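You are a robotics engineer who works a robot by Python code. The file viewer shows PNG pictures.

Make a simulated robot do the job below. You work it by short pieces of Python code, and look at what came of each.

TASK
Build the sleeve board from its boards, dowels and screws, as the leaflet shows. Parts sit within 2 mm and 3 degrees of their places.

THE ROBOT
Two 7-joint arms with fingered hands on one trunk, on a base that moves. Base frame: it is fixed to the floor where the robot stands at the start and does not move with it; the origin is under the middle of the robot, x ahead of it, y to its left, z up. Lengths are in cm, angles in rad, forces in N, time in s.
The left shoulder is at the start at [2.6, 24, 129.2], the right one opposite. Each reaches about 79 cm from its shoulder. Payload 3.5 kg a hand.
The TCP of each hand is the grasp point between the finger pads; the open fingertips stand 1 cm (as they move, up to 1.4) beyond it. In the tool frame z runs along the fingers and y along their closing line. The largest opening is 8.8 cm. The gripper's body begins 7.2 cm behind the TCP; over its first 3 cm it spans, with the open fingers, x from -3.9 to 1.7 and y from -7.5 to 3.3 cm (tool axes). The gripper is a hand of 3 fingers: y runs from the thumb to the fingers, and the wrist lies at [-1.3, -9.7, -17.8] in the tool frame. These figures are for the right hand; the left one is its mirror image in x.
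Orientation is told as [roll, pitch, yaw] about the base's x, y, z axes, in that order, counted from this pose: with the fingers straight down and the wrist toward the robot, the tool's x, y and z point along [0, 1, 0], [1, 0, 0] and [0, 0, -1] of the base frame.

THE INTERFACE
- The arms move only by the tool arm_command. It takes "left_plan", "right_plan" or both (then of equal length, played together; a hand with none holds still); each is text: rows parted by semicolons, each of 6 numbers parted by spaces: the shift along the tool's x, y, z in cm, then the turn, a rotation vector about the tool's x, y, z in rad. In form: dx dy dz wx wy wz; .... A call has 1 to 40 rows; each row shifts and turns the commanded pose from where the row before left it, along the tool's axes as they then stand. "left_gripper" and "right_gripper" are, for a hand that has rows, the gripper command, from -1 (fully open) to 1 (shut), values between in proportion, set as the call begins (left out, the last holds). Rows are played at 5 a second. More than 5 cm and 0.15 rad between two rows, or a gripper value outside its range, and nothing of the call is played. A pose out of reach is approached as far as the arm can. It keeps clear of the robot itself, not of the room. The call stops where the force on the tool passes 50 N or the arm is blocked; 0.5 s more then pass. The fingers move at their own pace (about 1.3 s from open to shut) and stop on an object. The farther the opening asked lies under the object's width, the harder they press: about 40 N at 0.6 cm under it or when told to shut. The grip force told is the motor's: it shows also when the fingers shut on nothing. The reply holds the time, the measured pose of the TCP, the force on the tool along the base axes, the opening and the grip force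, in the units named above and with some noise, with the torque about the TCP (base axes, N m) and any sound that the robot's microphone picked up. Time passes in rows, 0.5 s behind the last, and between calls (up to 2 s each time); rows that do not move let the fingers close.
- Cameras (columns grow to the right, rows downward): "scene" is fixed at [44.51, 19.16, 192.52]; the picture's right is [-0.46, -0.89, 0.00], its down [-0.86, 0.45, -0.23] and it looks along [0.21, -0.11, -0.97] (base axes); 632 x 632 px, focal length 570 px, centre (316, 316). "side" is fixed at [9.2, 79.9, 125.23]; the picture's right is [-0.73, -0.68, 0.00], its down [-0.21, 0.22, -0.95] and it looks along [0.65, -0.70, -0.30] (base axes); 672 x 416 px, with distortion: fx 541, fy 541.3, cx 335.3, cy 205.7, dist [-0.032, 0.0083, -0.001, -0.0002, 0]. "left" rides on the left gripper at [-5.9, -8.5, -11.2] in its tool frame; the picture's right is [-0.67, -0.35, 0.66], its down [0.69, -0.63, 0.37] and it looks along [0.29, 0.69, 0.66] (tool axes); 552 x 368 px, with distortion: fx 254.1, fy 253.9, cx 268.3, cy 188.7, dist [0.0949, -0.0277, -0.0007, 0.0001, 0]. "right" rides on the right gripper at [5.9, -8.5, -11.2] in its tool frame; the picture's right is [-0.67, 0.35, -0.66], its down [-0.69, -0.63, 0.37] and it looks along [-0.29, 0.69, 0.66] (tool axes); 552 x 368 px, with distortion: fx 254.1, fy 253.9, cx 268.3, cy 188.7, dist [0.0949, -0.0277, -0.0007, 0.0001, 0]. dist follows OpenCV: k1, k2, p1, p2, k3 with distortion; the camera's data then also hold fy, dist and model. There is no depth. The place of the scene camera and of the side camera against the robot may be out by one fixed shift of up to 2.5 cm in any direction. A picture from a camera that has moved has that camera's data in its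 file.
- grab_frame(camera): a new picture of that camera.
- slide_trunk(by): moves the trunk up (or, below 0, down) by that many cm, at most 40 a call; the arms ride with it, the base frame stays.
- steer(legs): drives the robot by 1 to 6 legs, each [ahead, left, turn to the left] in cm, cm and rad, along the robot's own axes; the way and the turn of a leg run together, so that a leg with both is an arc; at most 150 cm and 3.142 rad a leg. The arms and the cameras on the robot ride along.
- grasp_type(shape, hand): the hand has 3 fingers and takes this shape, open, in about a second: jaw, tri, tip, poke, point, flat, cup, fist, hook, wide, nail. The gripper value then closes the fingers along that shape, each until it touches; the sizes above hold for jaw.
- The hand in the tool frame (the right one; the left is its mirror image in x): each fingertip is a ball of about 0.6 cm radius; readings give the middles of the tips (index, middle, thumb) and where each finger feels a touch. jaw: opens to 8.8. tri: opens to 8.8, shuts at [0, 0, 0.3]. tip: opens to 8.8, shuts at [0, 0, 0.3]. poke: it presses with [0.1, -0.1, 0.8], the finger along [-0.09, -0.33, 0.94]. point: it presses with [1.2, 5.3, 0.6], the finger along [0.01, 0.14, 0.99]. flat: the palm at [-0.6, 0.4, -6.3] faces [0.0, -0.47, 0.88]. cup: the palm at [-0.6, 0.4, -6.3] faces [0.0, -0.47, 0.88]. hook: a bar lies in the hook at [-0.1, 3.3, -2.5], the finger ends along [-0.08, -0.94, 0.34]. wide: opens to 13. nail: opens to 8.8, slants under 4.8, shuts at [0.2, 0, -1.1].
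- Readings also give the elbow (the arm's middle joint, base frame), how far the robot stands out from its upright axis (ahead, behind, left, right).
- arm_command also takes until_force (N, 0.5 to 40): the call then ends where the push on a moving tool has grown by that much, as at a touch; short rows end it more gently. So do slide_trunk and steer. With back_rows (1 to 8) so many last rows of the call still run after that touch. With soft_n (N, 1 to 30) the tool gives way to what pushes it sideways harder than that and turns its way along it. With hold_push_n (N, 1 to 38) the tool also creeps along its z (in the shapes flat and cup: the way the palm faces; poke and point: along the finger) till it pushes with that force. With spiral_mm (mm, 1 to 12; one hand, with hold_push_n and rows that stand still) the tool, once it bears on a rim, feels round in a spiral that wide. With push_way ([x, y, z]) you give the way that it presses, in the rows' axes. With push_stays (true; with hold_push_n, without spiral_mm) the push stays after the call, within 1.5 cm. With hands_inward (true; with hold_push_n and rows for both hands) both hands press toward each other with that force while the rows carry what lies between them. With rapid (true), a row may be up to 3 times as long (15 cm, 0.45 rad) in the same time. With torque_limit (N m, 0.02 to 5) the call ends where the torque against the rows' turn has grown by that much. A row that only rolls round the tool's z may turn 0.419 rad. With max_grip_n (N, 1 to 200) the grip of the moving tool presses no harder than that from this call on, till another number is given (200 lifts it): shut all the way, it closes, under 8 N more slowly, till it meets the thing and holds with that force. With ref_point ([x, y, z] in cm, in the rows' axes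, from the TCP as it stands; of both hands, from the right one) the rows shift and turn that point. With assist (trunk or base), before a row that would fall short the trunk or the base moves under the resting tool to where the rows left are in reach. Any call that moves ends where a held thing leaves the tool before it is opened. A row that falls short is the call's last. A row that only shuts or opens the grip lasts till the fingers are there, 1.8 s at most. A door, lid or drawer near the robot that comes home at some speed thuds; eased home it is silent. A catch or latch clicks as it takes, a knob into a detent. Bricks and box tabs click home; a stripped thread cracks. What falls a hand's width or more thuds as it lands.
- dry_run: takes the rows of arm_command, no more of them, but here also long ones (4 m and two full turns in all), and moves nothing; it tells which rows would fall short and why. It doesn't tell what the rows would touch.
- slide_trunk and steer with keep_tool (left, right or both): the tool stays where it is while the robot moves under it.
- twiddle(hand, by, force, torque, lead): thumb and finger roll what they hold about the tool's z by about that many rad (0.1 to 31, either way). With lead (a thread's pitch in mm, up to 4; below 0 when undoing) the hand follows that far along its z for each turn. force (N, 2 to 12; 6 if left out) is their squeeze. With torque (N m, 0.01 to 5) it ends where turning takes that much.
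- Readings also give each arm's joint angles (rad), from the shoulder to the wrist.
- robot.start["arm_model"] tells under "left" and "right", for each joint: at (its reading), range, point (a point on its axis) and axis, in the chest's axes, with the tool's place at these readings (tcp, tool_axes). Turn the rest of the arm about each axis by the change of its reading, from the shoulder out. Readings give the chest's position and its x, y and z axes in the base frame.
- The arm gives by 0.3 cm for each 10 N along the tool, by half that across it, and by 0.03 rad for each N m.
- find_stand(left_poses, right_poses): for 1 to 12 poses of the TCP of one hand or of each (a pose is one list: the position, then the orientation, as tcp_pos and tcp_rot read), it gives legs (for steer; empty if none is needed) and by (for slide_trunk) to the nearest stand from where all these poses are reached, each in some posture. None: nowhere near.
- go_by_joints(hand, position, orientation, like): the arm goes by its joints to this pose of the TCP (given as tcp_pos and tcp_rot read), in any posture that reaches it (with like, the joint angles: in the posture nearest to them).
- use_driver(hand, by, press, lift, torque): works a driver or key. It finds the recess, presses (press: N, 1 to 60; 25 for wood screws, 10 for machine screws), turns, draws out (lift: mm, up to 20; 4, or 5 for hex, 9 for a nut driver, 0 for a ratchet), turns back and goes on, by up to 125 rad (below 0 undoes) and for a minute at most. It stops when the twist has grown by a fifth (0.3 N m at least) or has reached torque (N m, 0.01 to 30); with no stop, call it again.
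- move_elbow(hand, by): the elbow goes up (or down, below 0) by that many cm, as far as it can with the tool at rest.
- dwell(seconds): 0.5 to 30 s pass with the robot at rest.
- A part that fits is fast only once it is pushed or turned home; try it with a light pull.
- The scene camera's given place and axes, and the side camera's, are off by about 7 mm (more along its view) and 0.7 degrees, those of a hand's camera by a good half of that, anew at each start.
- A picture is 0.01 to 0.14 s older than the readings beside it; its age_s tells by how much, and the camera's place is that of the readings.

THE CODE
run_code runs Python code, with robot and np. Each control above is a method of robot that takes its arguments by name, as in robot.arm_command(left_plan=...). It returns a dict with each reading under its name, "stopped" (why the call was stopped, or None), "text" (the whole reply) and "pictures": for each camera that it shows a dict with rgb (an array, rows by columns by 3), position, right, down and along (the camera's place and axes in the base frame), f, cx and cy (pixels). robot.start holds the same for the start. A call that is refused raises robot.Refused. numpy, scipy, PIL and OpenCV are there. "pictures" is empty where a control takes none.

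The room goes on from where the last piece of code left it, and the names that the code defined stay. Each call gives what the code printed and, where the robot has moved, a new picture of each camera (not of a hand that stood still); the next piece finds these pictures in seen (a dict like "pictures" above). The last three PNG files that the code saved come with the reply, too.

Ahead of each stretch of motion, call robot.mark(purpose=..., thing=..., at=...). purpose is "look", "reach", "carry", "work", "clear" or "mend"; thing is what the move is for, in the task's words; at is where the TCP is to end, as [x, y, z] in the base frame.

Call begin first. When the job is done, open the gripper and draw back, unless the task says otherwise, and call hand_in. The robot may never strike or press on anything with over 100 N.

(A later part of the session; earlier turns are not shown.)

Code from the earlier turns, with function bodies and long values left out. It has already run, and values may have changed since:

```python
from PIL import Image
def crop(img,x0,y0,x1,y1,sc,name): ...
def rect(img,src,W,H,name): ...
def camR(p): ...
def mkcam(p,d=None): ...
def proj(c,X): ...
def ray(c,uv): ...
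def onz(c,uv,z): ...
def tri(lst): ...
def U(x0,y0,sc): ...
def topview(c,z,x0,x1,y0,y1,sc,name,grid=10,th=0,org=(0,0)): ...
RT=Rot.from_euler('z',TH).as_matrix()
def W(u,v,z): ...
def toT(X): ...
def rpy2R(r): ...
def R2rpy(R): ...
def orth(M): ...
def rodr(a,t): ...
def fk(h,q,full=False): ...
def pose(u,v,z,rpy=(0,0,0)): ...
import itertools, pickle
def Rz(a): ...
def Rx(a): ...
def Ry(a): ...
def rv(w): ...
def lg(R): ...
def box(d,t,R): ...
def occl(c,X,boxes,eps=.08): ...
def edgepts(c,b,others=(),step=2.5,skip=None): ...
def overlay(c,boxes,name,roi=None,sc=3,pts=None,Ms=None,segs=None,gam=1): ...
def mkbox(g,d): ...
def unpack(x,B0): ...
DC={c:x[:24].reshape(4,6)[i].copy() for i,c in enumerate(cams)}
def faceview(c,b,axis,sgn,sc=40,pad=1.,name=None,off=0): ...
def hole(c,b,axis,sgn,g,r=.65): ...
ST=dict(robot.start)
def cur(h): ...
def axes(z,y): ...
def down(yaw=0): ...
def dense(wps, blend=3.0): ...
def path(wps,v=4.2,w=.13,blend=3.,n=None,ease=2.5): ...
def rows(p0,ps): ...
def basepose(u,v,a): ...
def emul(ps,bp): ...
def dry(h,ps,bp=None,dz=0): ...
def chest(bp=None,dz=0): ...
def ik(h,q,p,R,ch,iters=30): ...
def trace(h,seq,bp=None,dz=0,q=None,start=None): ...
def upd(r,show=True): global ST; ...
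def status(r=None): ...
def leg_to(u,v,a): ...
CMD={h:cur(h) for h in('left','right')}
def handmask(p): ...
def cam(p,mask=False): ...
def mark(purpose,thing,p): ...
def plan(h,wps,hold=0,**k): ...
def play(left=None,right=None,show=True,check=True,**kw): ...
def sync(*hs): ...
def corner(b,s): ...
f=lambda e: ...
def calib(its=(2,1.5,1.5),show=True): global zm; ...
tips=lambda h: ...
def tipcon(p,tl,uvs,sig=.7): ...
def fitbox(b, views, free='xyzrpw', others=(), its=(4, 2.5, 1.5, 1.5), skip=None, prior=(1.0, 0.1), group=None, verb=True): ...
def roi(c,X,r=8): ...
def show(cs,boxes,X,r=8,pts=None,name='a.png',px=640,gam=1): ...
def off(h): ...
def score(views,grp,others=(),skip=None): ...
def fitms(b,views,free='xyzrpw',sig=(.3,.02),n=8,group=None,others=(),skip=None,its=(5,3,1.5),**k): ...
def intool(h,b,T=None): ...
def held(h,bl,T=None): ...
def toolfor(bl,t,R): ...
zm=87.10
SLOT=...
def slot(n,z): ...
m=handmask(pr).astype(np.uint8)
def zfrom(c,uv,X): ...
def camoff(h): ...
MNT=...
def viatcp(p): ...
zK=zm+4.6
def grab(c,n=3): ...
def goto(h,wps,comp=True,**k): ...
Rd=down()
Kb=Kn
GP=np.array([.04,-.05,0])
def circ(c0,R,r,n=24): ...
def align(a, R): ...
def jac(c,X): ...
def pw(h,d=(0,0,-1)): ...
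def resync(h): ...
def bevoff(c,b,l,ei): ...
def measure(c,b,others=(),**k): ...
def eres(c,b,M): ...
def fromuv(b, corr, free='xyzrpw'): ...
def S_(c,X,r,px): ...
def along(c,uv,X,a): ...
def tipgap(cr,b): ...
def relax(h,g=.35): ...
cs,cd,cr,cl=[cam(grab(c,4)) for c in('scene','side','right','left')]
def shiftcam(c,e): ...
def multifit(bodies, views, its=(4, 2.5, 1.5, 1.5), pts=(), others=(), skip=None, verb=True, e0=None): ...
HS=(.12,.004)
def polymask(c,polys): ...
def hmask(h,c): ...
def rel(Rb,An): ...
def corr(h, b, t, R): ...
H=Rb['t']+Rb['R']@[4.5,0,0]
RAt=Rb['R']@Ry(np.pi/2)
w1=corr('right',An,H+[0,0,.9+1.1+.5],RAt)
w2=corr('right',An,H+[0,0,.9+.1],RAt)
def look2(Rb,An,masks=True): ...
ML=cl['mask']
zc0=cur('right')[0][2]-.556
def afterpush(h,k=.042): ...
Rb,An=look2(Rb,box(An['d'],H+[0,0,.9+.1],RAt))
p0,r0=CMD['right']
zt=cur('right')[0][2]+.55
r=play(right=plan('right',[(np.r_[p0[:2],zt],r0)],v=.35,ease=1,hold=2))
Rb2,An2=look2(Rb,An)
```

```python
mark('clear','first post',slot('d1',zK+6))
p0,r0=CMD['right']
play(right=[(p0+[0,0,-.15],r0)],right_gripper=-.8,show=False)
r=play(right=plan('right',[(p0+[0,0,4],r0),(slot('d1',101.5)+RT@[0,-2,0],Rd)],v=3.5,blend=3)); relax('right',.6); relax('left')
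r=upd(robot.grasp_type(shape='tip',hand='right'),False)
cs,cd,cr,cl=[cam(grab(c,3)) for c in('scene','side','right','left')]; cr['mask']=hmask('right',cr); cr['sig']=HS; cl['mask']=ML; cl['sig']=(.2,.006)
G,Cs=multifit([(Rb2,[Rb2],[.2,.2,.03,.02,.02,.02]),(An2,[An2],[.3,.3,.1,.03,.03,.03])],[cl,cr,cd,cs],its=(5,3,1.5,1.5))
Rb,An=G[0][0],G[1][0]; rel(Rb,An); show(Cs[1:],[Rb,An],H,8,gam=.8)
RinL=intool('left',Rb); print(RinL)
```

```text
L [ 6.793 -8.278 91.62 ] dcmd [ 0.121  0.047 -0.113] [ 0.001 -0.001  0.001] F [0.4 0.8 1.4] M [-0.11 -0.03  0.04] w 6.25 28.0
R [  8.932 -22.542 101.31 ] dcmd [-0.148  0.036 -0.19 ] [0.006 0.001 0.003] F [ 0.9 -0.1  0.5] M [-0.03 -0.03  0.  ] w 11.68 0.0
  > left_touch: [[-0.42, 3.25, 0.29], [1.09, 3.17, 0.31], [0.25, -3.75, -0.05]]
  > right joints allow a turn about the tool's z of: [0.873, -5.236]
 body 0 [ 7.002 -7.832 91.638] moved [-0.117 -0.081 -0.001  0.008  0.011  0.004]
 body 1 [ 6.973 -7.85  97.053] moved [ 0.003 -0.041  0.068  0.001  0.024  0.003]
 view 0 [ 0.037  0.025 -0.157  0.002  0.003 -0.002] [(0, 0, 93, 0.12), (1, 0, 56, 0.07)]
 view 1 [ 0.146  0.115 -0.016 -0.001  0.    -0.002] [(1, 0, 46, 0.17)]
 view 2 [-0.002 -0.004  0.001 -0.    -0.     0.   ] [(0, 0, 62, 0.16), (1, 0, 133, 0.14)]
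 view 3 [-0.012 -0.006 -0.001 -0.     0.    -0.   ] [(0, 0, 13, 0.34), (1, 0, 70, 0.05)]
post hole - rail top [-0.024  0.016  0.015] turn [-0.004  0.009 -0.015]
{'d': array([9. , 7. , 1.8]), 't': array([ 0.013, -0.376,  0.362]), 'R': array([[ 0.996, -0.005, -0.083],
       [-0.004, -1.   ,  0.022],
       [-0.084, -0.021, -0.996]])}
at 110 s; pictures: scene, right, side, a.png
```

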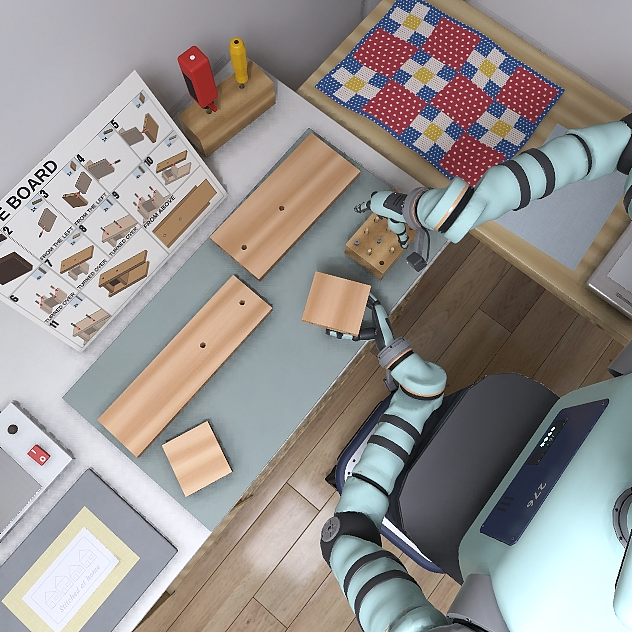

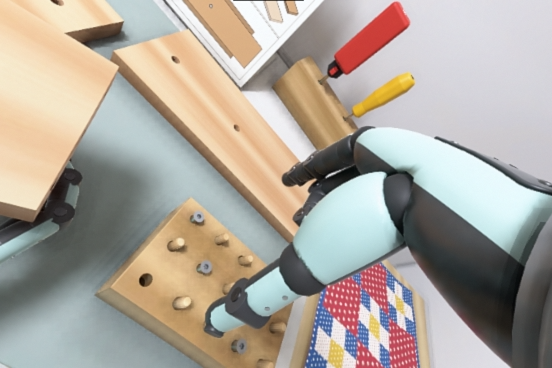

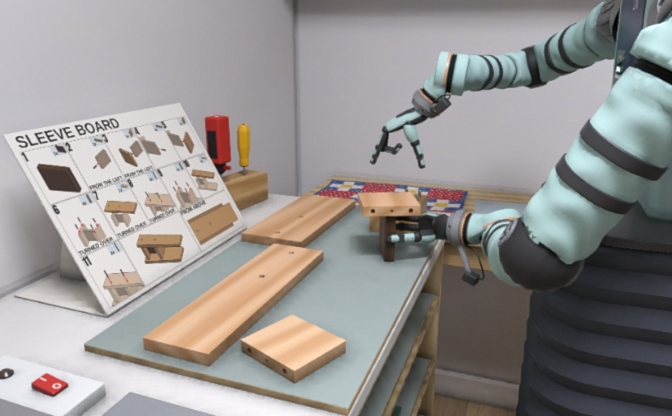

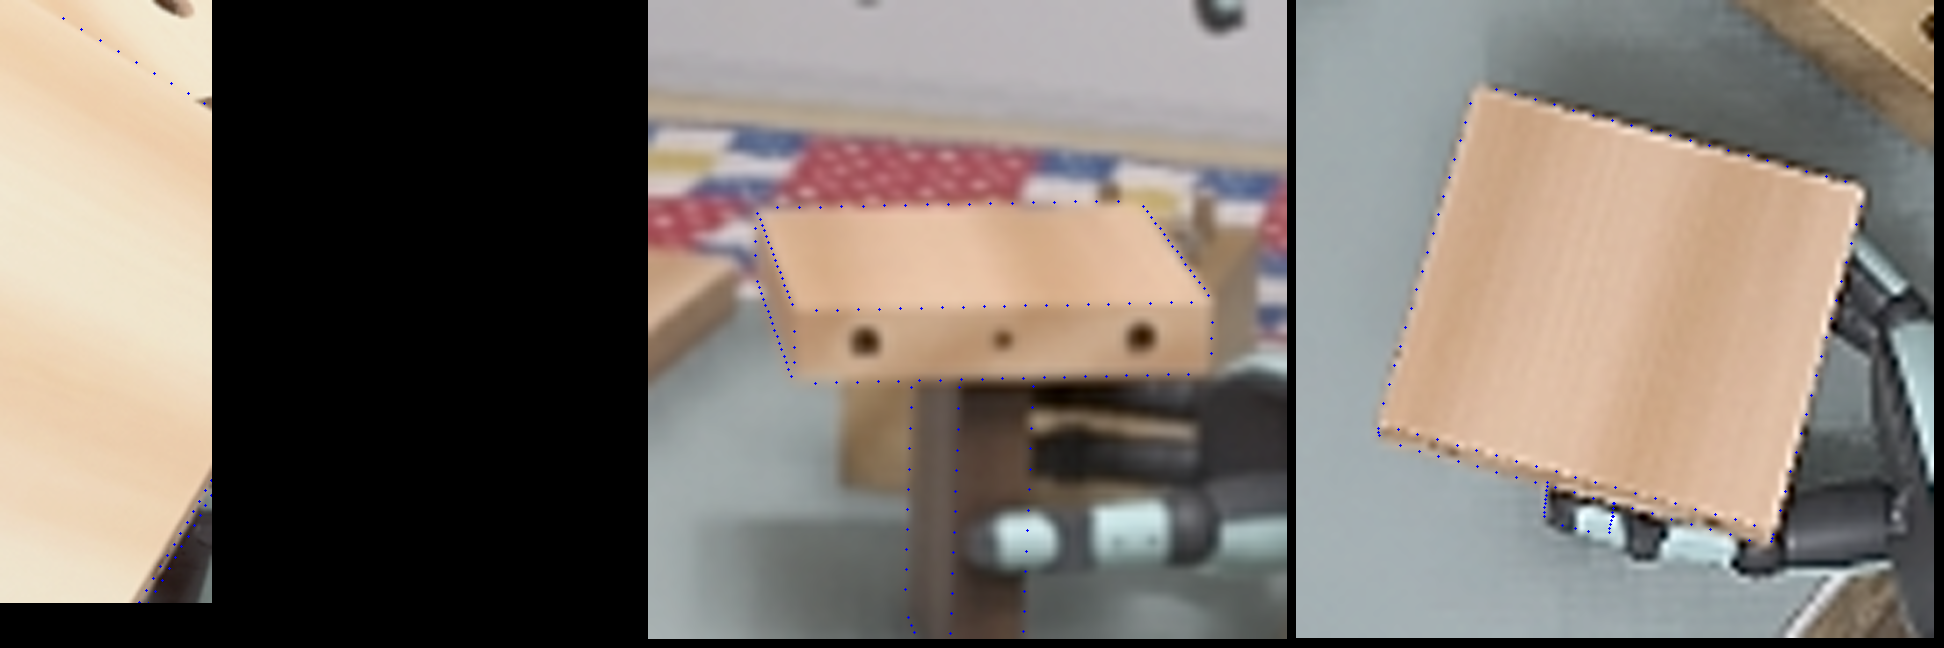

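```python
AinL=intool('left',An)
def railpose(u,v,z,yaw,roll): return toolfor(RinL,W(u,v,z),RT@Rz(yaw)@Ry(-np.pi/2)@Rz(-roll))
p0,r0=CMD['left']
wps=[(p0+[0,0,2.5],r0),railpose(7.2,-5,96.5,.33,.55),railpose(7.3,-2,97.3,.2,1.57),railpose(7.4,0,97.3,.07,2.6),railpose(7.5,1,95.8,0,np.pi),railpose(7.5,1,zm+6.3+.9,0,np.pi)]
psL=plan('left',wps,w=.135,blend=2); print(len(psL))
lo=min(min((held('left',g,T)['t']+held('left',g,T)['R']@(np.array(s)*g['d']/2))[2] for g in(RinL,AinL) for s in itertools.product((-1,1),repeat=3)) for T in psL[3:]); print('lowest corner',lo-zm)
trace('left',psL[3::5])
Kb=fitbox(Kb,[cs],'xyw',its=(2,1.5),skip=lambda ei,l,X,uv:(l[:,2]<-.49),others=[An])
psR=plan('right',[(slot('d1',zK+1.1+3)+RT@[0,-1,0],Rd),(slot('d1',zK+1.1+1.4)-Rd@GP,Rd)],n=14,blend=1)
mark('carry','rail with the first post',wps[-1][0])
r=play(left=psL,right=psR,right_gripper=.62); print(ST['left_fingertips'],toT(ST['left_elbow']))
cs,cd,cr,cl=[cam(grab(c,3)) for c in('scene','side','right','left')]; cr['mask']=m>0; cr['sig']=HS; cl['mask']=hmask('left',cl); cl['sig']=HS
Rb,An=held('left',RinL),held('left',AinL)
G,Cs=multifit([(Rb,[Rb,An],[.2,.2,.2,.03,.03,.03])],[cl,cd,cs],its=(5,3,1.5,1.5))
_,Rb,An=G[0]; print(RT.T@An['R']); show(Cs,[Rb,An],Rb['t'],9,gam=.8)
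```

```text
27
lowest corner 0.836778049518216
[ 0.55  0.14 -1.33  1.63 -0.35 -1.45  0.11] 0.00 0.000 elbow [-17.  23. 103.] wrist [-13.  -5. 101.]
[ 0.6   0.12 -1.24  1.72  0.17 -1.81 -0.51] 0.00 0.000 elbow [-16.  23. 104.] wrist [-11.  -6. 106.]
[ 0.6   0.01 -1.17  1.6   0.42 -2.26 -0.88] 0.00 0.000 elbow [-16.  19. 104.] wrist [-10.  -9. 107.]
[ 0.59 -0.08 -1.2   1.38  0.41 -2.58 -1.18] 0.00 0.000 elbow [-17.  17. 104.] wrist [ -9. -11. 103.]
[ 0.58 -0.09 -1.32  1.16  0.27 -2.72 -1.51] 0.00 0.000 elbow [-18.  17. 104.] wrist [-10. -10.  95.]
 fit [  9.053 -26.473  89.413] moved [0.023 0.105 0.002] sd [0.014 0.01  0.003] [(68, 0.13)]
L [ 7.184  1.434 94.29 ] dcmd [ 0.054  0.065 -0.008] [-0.001 -0.006  0.   ] F [-0.1  0.2 -1.9] M [0. 0. 0.] w 6.21 27.9
R [  9.2   -20.787  94.06 ] dcmd [ 0.057 -0.274 -0.153] [ 0.001 -0.001 -0.007] F [0.3 0.1 0.3] M [-0.02  0.01 -0.01] w 1.52 0.1
  > left_touch: [[-0.41, 3.18, 0.33], [0.97, 3.2, 0.25], [-0.02, -3.85, -0.02]]
  > left joints allow a turn about the tool's z of: [1.92, -4.712]
  > right joints allow a turn about the tool's z of: [1.047, -5.061]
[[-0.34, 3.36, 0.28], [0.93, 3.45, 0.31], [0.01, -4.17, 0.23]] [-17.051  16.301 104.05 ]
 body 0 [ 7.551  1.185 94.211] moved [-0.003  0.12  -0.098 -0.02  -0.001 -0.   ]
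 view 0 [ 0.101  0.058 -0.1    0.002 -0.003  0.007] [(0, 0, 124, 0.17), (0, 1, 52, 0.08)]
 view 1 [-0.003  0.001  0.013 -0.     0.    -0.   ] [(0, 0, 110, 0.2), (0, 1, 124, 0.17)]
 view 2 [-0.008 -0.012  0.002 -0.     0.    -0.   ] [(0, 0, 107, 0.21), (0, 1, 42, 0.1)]
[[ 1.     0.015  0.016]
 [ 0.015 -1.    -0.02 ]
 [ 0.016  0.02  -1.   ]]
at 116 s; pictures: scene, right, left, side, a.png
```

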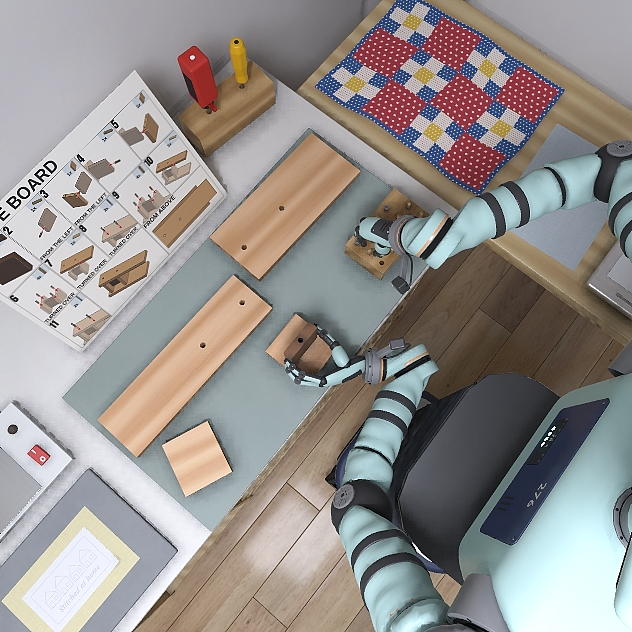

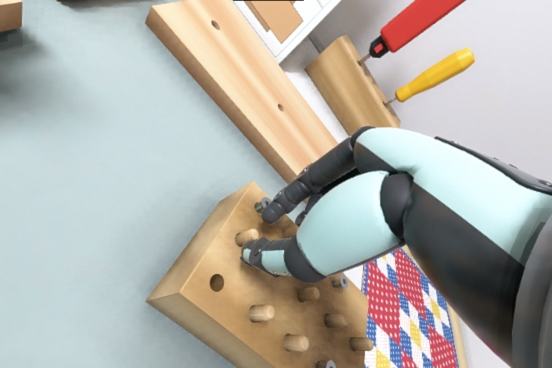

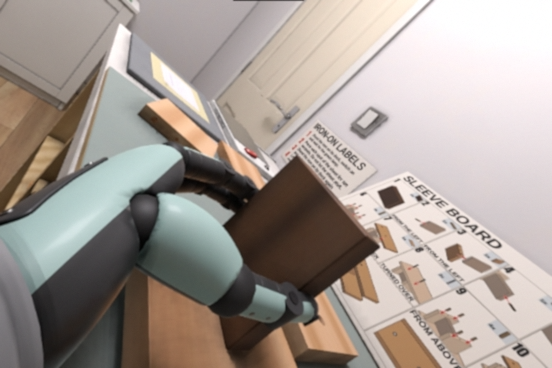

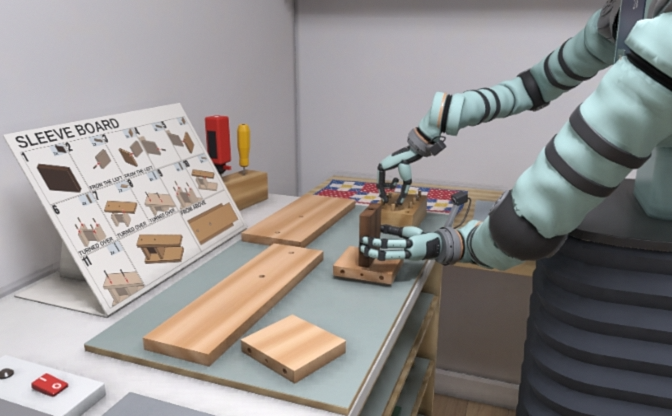

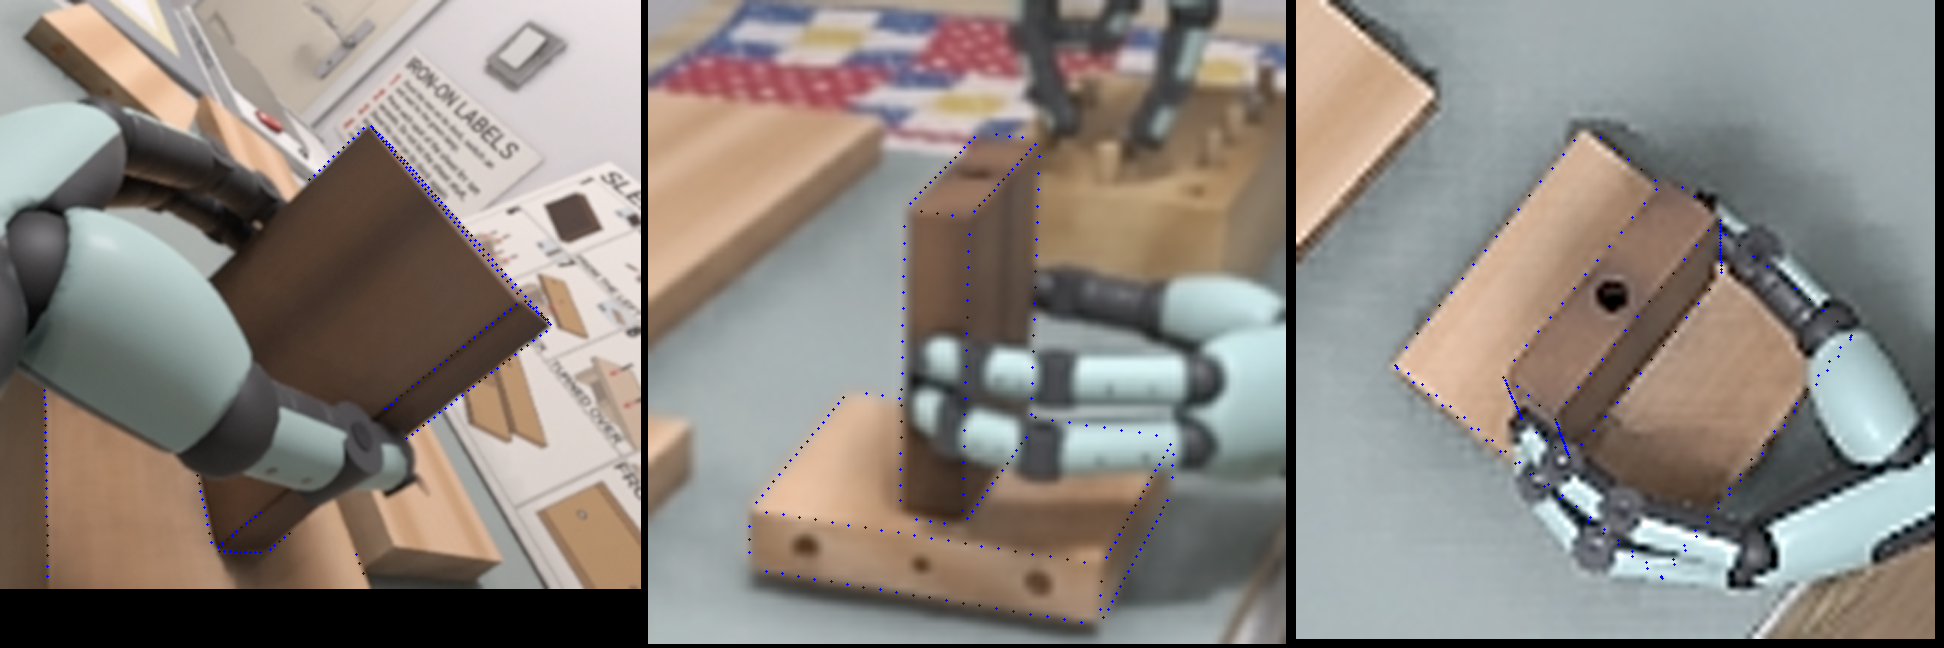

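```python
up=An['R'][:,2]*np.sign(An['R'][2,2]); w=np.cross(up,[0,0,1]); M=rv(w)
t=An['t'].copy(); t[2]=zm+.9
w1=corr('left',An,t+[0,0,.4],M@An['R']); w2=corr('left',An,t+[0,0,-.25],M@An['R'])
r=play(left=plan('left',[w1,w2],v=.25,ease=1,blend=.1),until_force=5)
if r['stopped']: resync('left')
Rb=box(Rb['d'],t+M@(Rb['t']-An['t']),M@Rb['R']); An=box(An['d'],t,M@An['R'])
KM=polymask(cr,[[(235,235),(250,195),(300,150),(330,120),(552,120),(552,368),(470,368),(400,262),(310,295),(240,280)]])
def localK():
    cr=cam(grab('right',2)); cr['mask']=KM
    return fitms(Kb,[cr],'xyzw',sig=(.1,.003),n=3,its=(4,2,1.5)),cr
def pick(n,R=None):
    Kn,cr=localK(); tgt=Kn['t']+Kn['R']@[*SLOT[n],2.3+1.08]; T=cur('right'); d=tgt-(T[0]+T[1]@GP); print('to go',d@RT)
    assert abs(d[:2]).max()<.6 and -2.5<d[2]<-.6
    p0,r0=CMD['right']
    r=play(right=plan('right',[(p0+d*[1,1,.3],r0),(p0+d,r0)],v=.6,ease=1,blend=.2),show=False)
    r=play(right=[CMD['right']]*2,right_gripper=1,max_grip_n=8,show=False); print(ST['right_fingertips'],ST.get('right_touch'),ST['right_grip_width'],ST['right_gripper_force'],np.array(ST['right_contact_force'])@RT)
mark('reach','dowel',slot('d1',zK+1.1))
pick('d1')
```

```text
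L [ 7.342  1.269 93.43 ] dcmd [0.122 0.012 0.155] [-0.002 -0.007  0.001] F [0.1 2.5 2.6] M [-0.04 -0.02  0.02] w 6.25 27.4
R [  9.185 -20.748  94.09 ] dcmd [ 0.041 -0.234 -0.123] [ 0.001 -0.001 -0.007] F [-1.  -0.2  0.7] M [-0.03 -0.01  0.  ] w 1.52 0.1
  > left_touch: [[-0.35, 3.23, 0.3], [0.98, 3.11, 0.36], [-0.11, -3.79, -0.02]]
  > left joints allow a turn about the tool's z of: [0.349, -4.712]
 fit [  8.986 -26.526  89.5  ] moved [ 0. -0. -0.  0.] sd [0.003 0.003 0.007 0.   ] [(252, 0.11)]
  score 216 total move [-0.067 -0.053  0.086] [ 0.     0.    -0.001]
to go [-0.102  0.181 -1.21 ]
[[0.22, 0.33, 0.18], [-0.74, -0.25, -4.38], [0.12, -0.49, 0.11]] [[0.48, 4.66, -0.45], None, [0.22, -5.36, -0.41]] 0.3 3.1 [0.15  2.653 0.1  ]
at 120 s; pictures: scene, right, left, side
```

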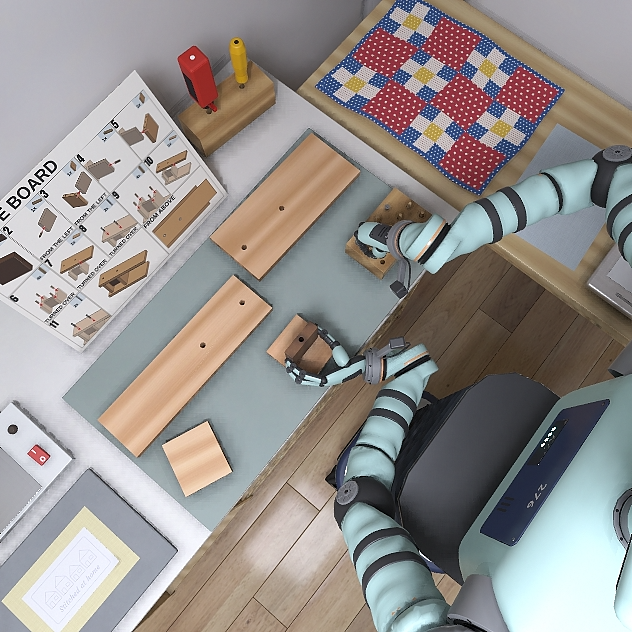

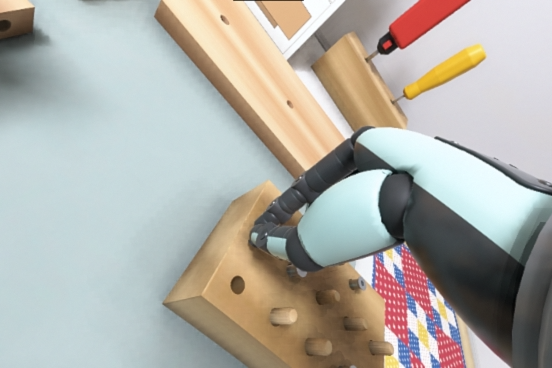

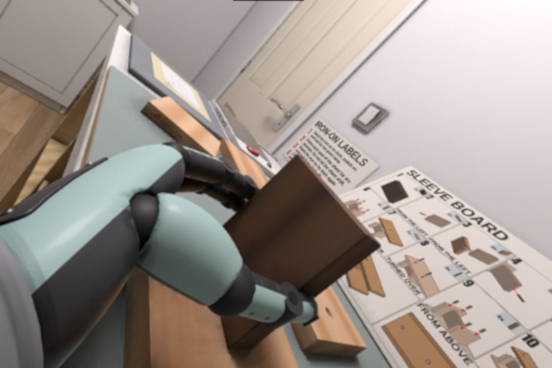

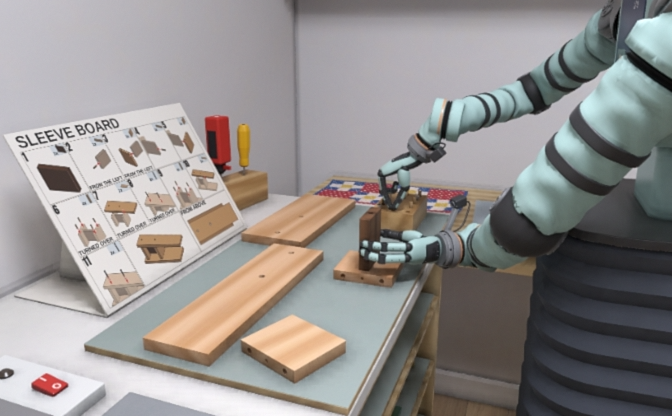

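```python
_upd=upd
def upd(r,show=True):
    for k in('left_touch','right_touch','left_mean force','right_mean force'): ST.pop(k,None)
    return _upd(r,show)
Kn,cr0=localK(); T=cur('right'); print('slot in tool',(Kn['t']+Kn['R']@[*SLOT['d1'],2.3+1.35]-T[0])@T[1])
mark('mend','dowel',slot('d1',zK+1.1))
r=play(right=[CMD['right']]*1,right_gripper=.55); print(ST['right_fingertips'])
Kn,cr=localK(); T=cur('right'); X=Kn['t']+Kn['R']@[*SLOT['d1'],2.3+1.35]; print('slot in tool',(X-T[0])@T[1])
pp=np.r_[circ(X,np.eye(3),.33),circ(X-[0,0,1.35],np.eye(3),.4)]
overlay(cr,[Kn],'a.png',roi=(220,180,320,280),sc=9,pts=np.r_[pp,tips('right')]); show([cam(grab('side',5)),cam(grab('scene',5))],[],X,3,name='b.png',pts=np.r_[pp[::3],tips('right')])
```

```text
fit [  8.903 -26.35   89.713] moved [-0.001  0.001  0.    -0.   ] sd [0.005 0.013 0.011 0.001] [(120, 0.16)]
  score 82 total move [-0.15   0.124  0.299] [0.    0.    0.001]
slot in tool [ 0.068 -0.139 -0.453]
L [ 7.232  1.163 93.43 ] dcmd [ 0.012 -0.094  0.155] [-0.008 -0.005 -0.   ] F [ 0.3 -1.   4. ] M [-0.25  0.01  0.04] w 6.28 27.7
R [  8.933 -20.521  92.98 ] dcmd [-0.109 -0.189 -0.023] [ 0.001 -0.001 -0.007] F [1.1 0.1 0.3] M [-0.02 -0.01  0.06] w 1.98 0.1
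  > left_touch: [[-0.59, 3.28, 0.36], [0.9, 3.14, 0.27], [0.07, -3.71, -0.03]]
  > right joints allow a turn about the tool's z of: [1.047, -0.873]
[[-0.02, 1.53, 0.37], [-0.64, -0.25, -4.04], [-0.02, -1.66, 0.29]]
 fit [  8.763 -26.387  89.793] moved [-0.     0.003  0.002  0.   ] sd [0.005 0.011 0.011 0.001] [(132, 0.15)]
  score 85 total move [-0.289  0.086  0.379] [0.    0.    0.002]
slot in tool [ 0.134 -0.14  -0.463]
at 125 s; pictures: scene, right, side, a.png, b.png
```

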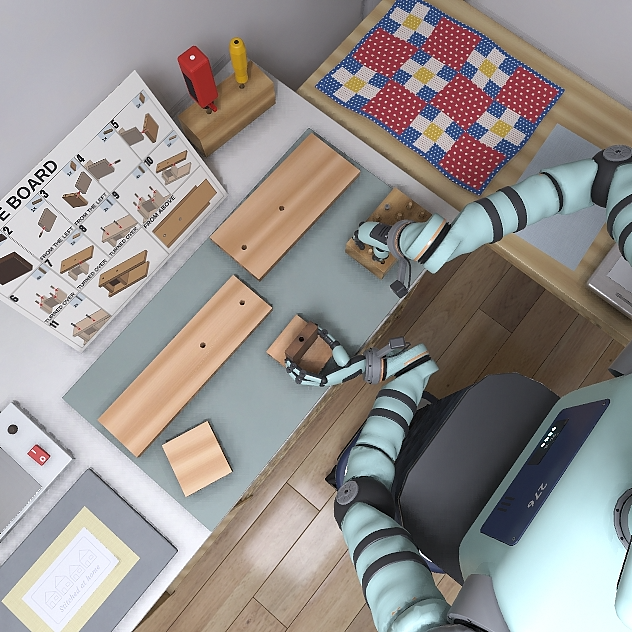

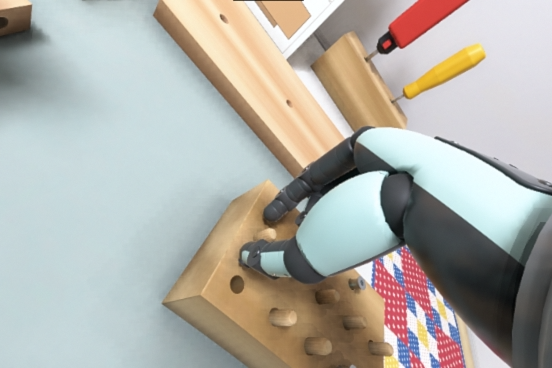

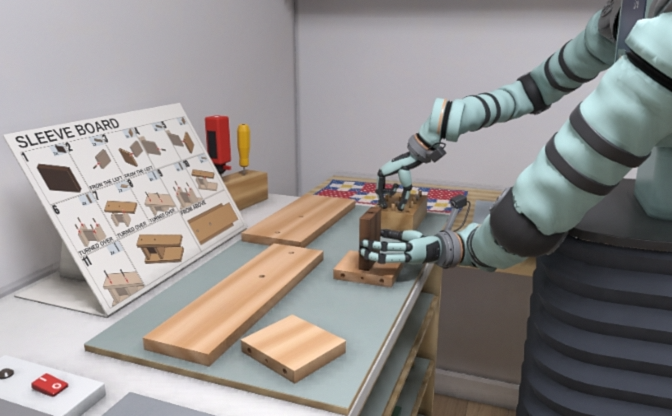

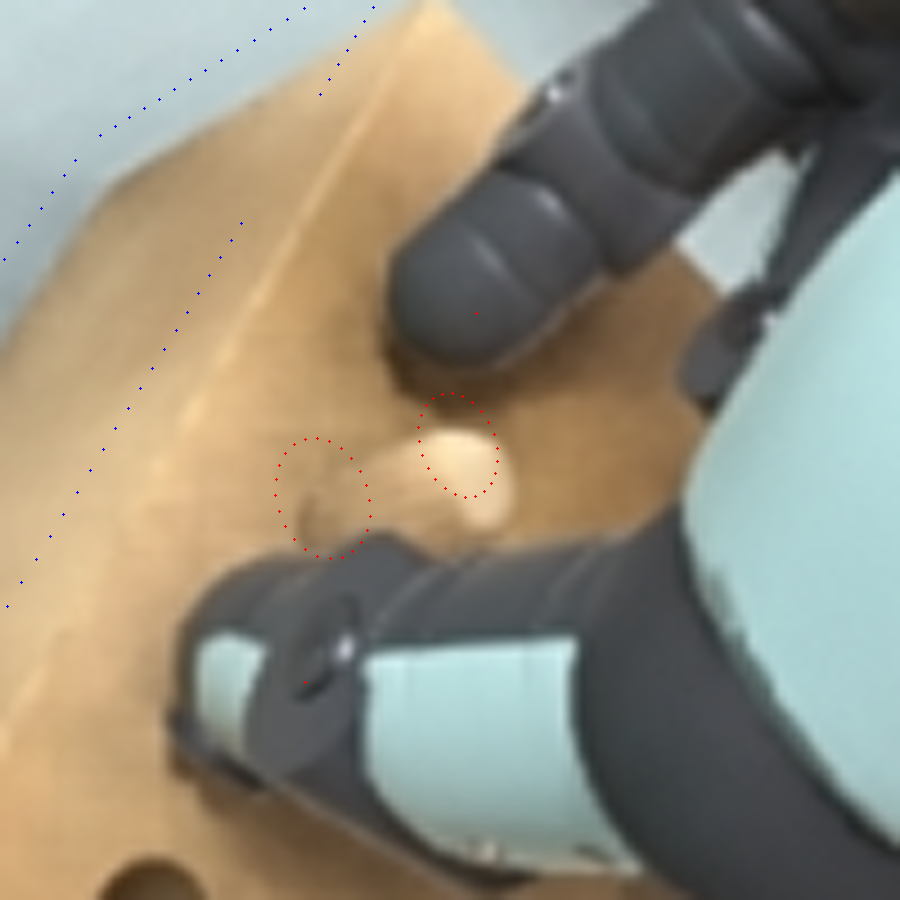

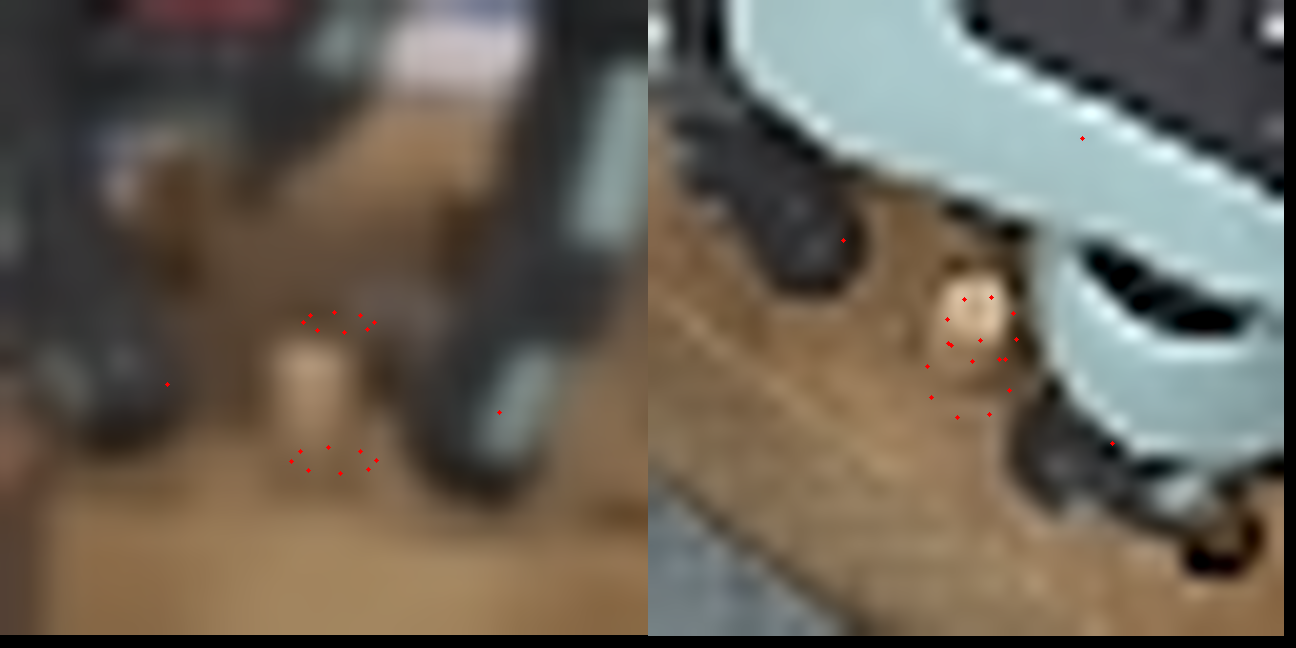

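```python
def toolcam(h):
    R=MNT[h][1]; d=DC[h]; return dict(R=R@rv(d[3:]),t=MNT[h][0]+R@d[:3],fx=254.1,fy=253.9,cx=268.3,cy=188.7,k=np.array([0.0949,-0.0277,-0.0007,0.0001,0]))
TC=toolcam('right')
def pinchview(name='a.png',zt=-.25,extra=None):
    cr=cam(grab('right',3)); T=cur('right'); X=T[0]+T[1]@[.03,0,zt]
    pp=circ(X,T[1],.33,16)
    if extra is not None: pp=np.r_[pp,extra]
    a=overlay(cr,[],None,roi=(230,195,310,275),sc=8,pts=pp,gam=.9)
    ims=[a]
    for c in('scene','side'):
        c=cam(grab(c,4)); q=roi(c,X,3); o=overlay(c,[],None,roi=q,sc=640/(q[2]-q[0])); z=np.zeros((640,648,3),np.uint8); o=o[:640,:640]; z[:o.shape[0],8:8+o.shape[1]]=o; ims.append(z)
    Image.fromarray(np.concatenate(ims,1)).save(name); return cr
def intoolpx(x,y,z): return onz(TC,[(230+x/8,195+y/8)],z)[0]
def nudge(h,d,n=2,**k):
    p0,r0=CMD[h]; return play(**{h:[(p0+RT@np.array(d,float),r0)]*n},**k)
nudge('right',[-.08,-.35,-.05]); cr=pinchview()
```

```text
L [ 7.23   1.186 93.43 ] dcmd [ 0.01  -0.071  0.155] [-0.008 -0.005  0.002] F [-0.7 -0.4  3.2] M [-0.32  0.02  0.04] w 6.28 27.8
R [  8.87  -20.874  92.87 ] dcmd [-0.092 -0.192 -0.083] [ 0.001 -0.001 -0.007] F [-0.7  0.7  1. ] M [0.02 0.   0.02] w 1.93 0.0
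  > left_touch: [[-0.61, 3.2, 0.48], [0.94, 3.17, 0.29], [0.04, -3.81, 0.0]]
  > right_touch: [-, -, [0.43, -1.92, 0.97]]
  > right joints allow a turn about the tool's z of: [1.047, -0.873]
at 126 s; pictures: scene, right, side, a.png
```

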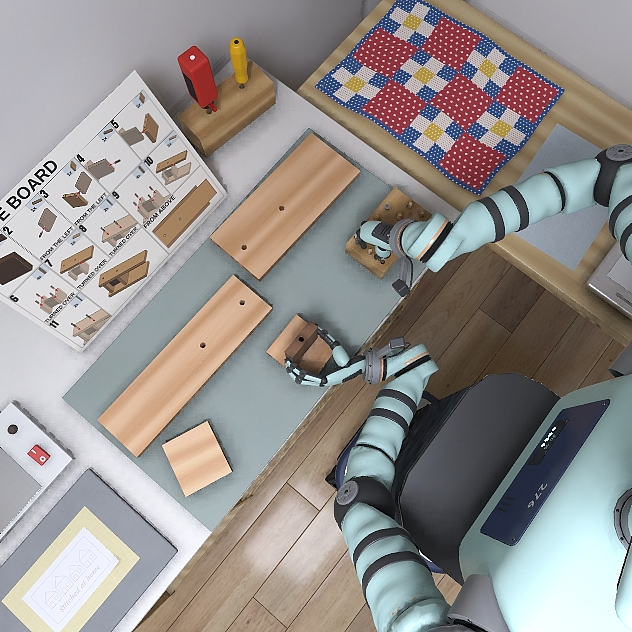

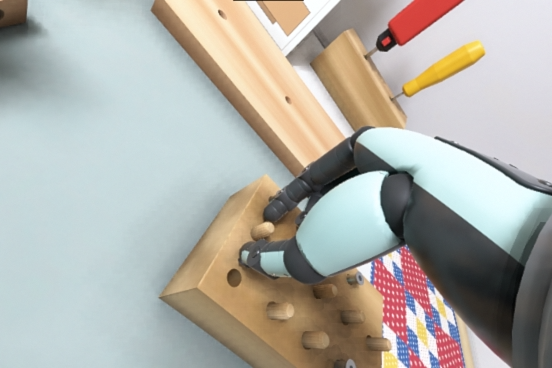

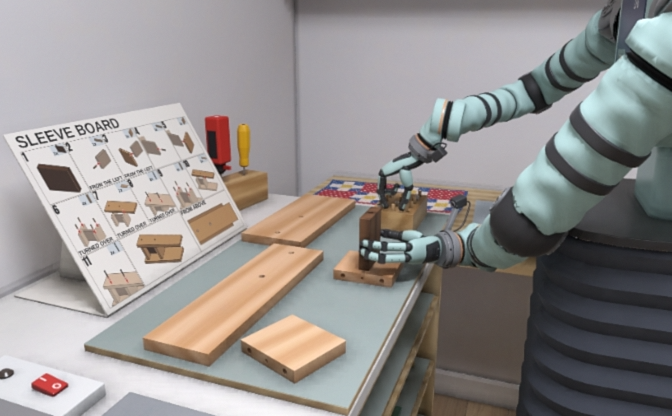

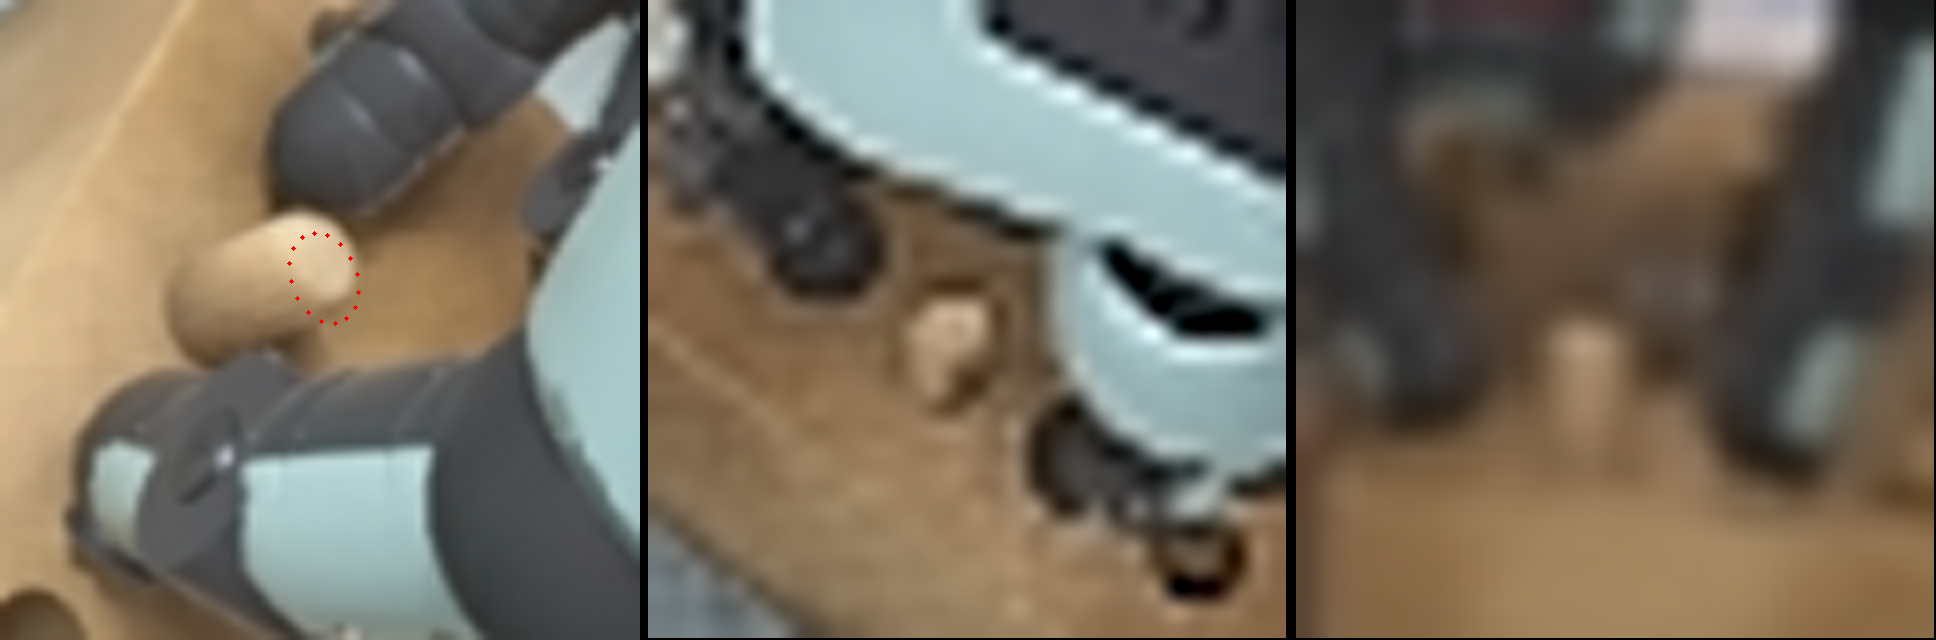

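```python
nudge('right',[.03,.05,.1],n=1,show=False)
r=play(right=[CMD['right']]*2,right_gripper=1,max_grip_n=8); print(ST['right_fingertips']); cr=pinchview()
```

```text
L [ 7.243  1.191 93.41 ] dcmd [ 0.024 -0.066  0.135] [-0.007 -0.005  0.002] F [-0.1 -0.5  3.1] M [-0.23  0.01 -0.01] w 6.28 27.9
R [  8.858 -20.826  92.98 ] dcmd [-0.134 -0.194 -0.073] [ 0.001 -0.001 -0.007] F [-0.6  0.1 -0.2] M [-0.01  0.01 -0.01] w 0.35 7.6
  > left_touch: [[-0.61, 3.11, 0.35], [0.89, 3.16, 0.33], [0.03, -3.77, 0.02]]
  > right_touch: [[0.02, 0.52, 0.27], -, [-0.09, -0.29, 0.18]]
  > right joints allow a turn about the tool's z of: [1.047, -0.873]
[[0.12, 0.8, 0.23], [-0.78, -0.29, -4.39], [0.02, -0.72, 0.23]]
at 129 s; pictures: scene, right, side, a.png
```

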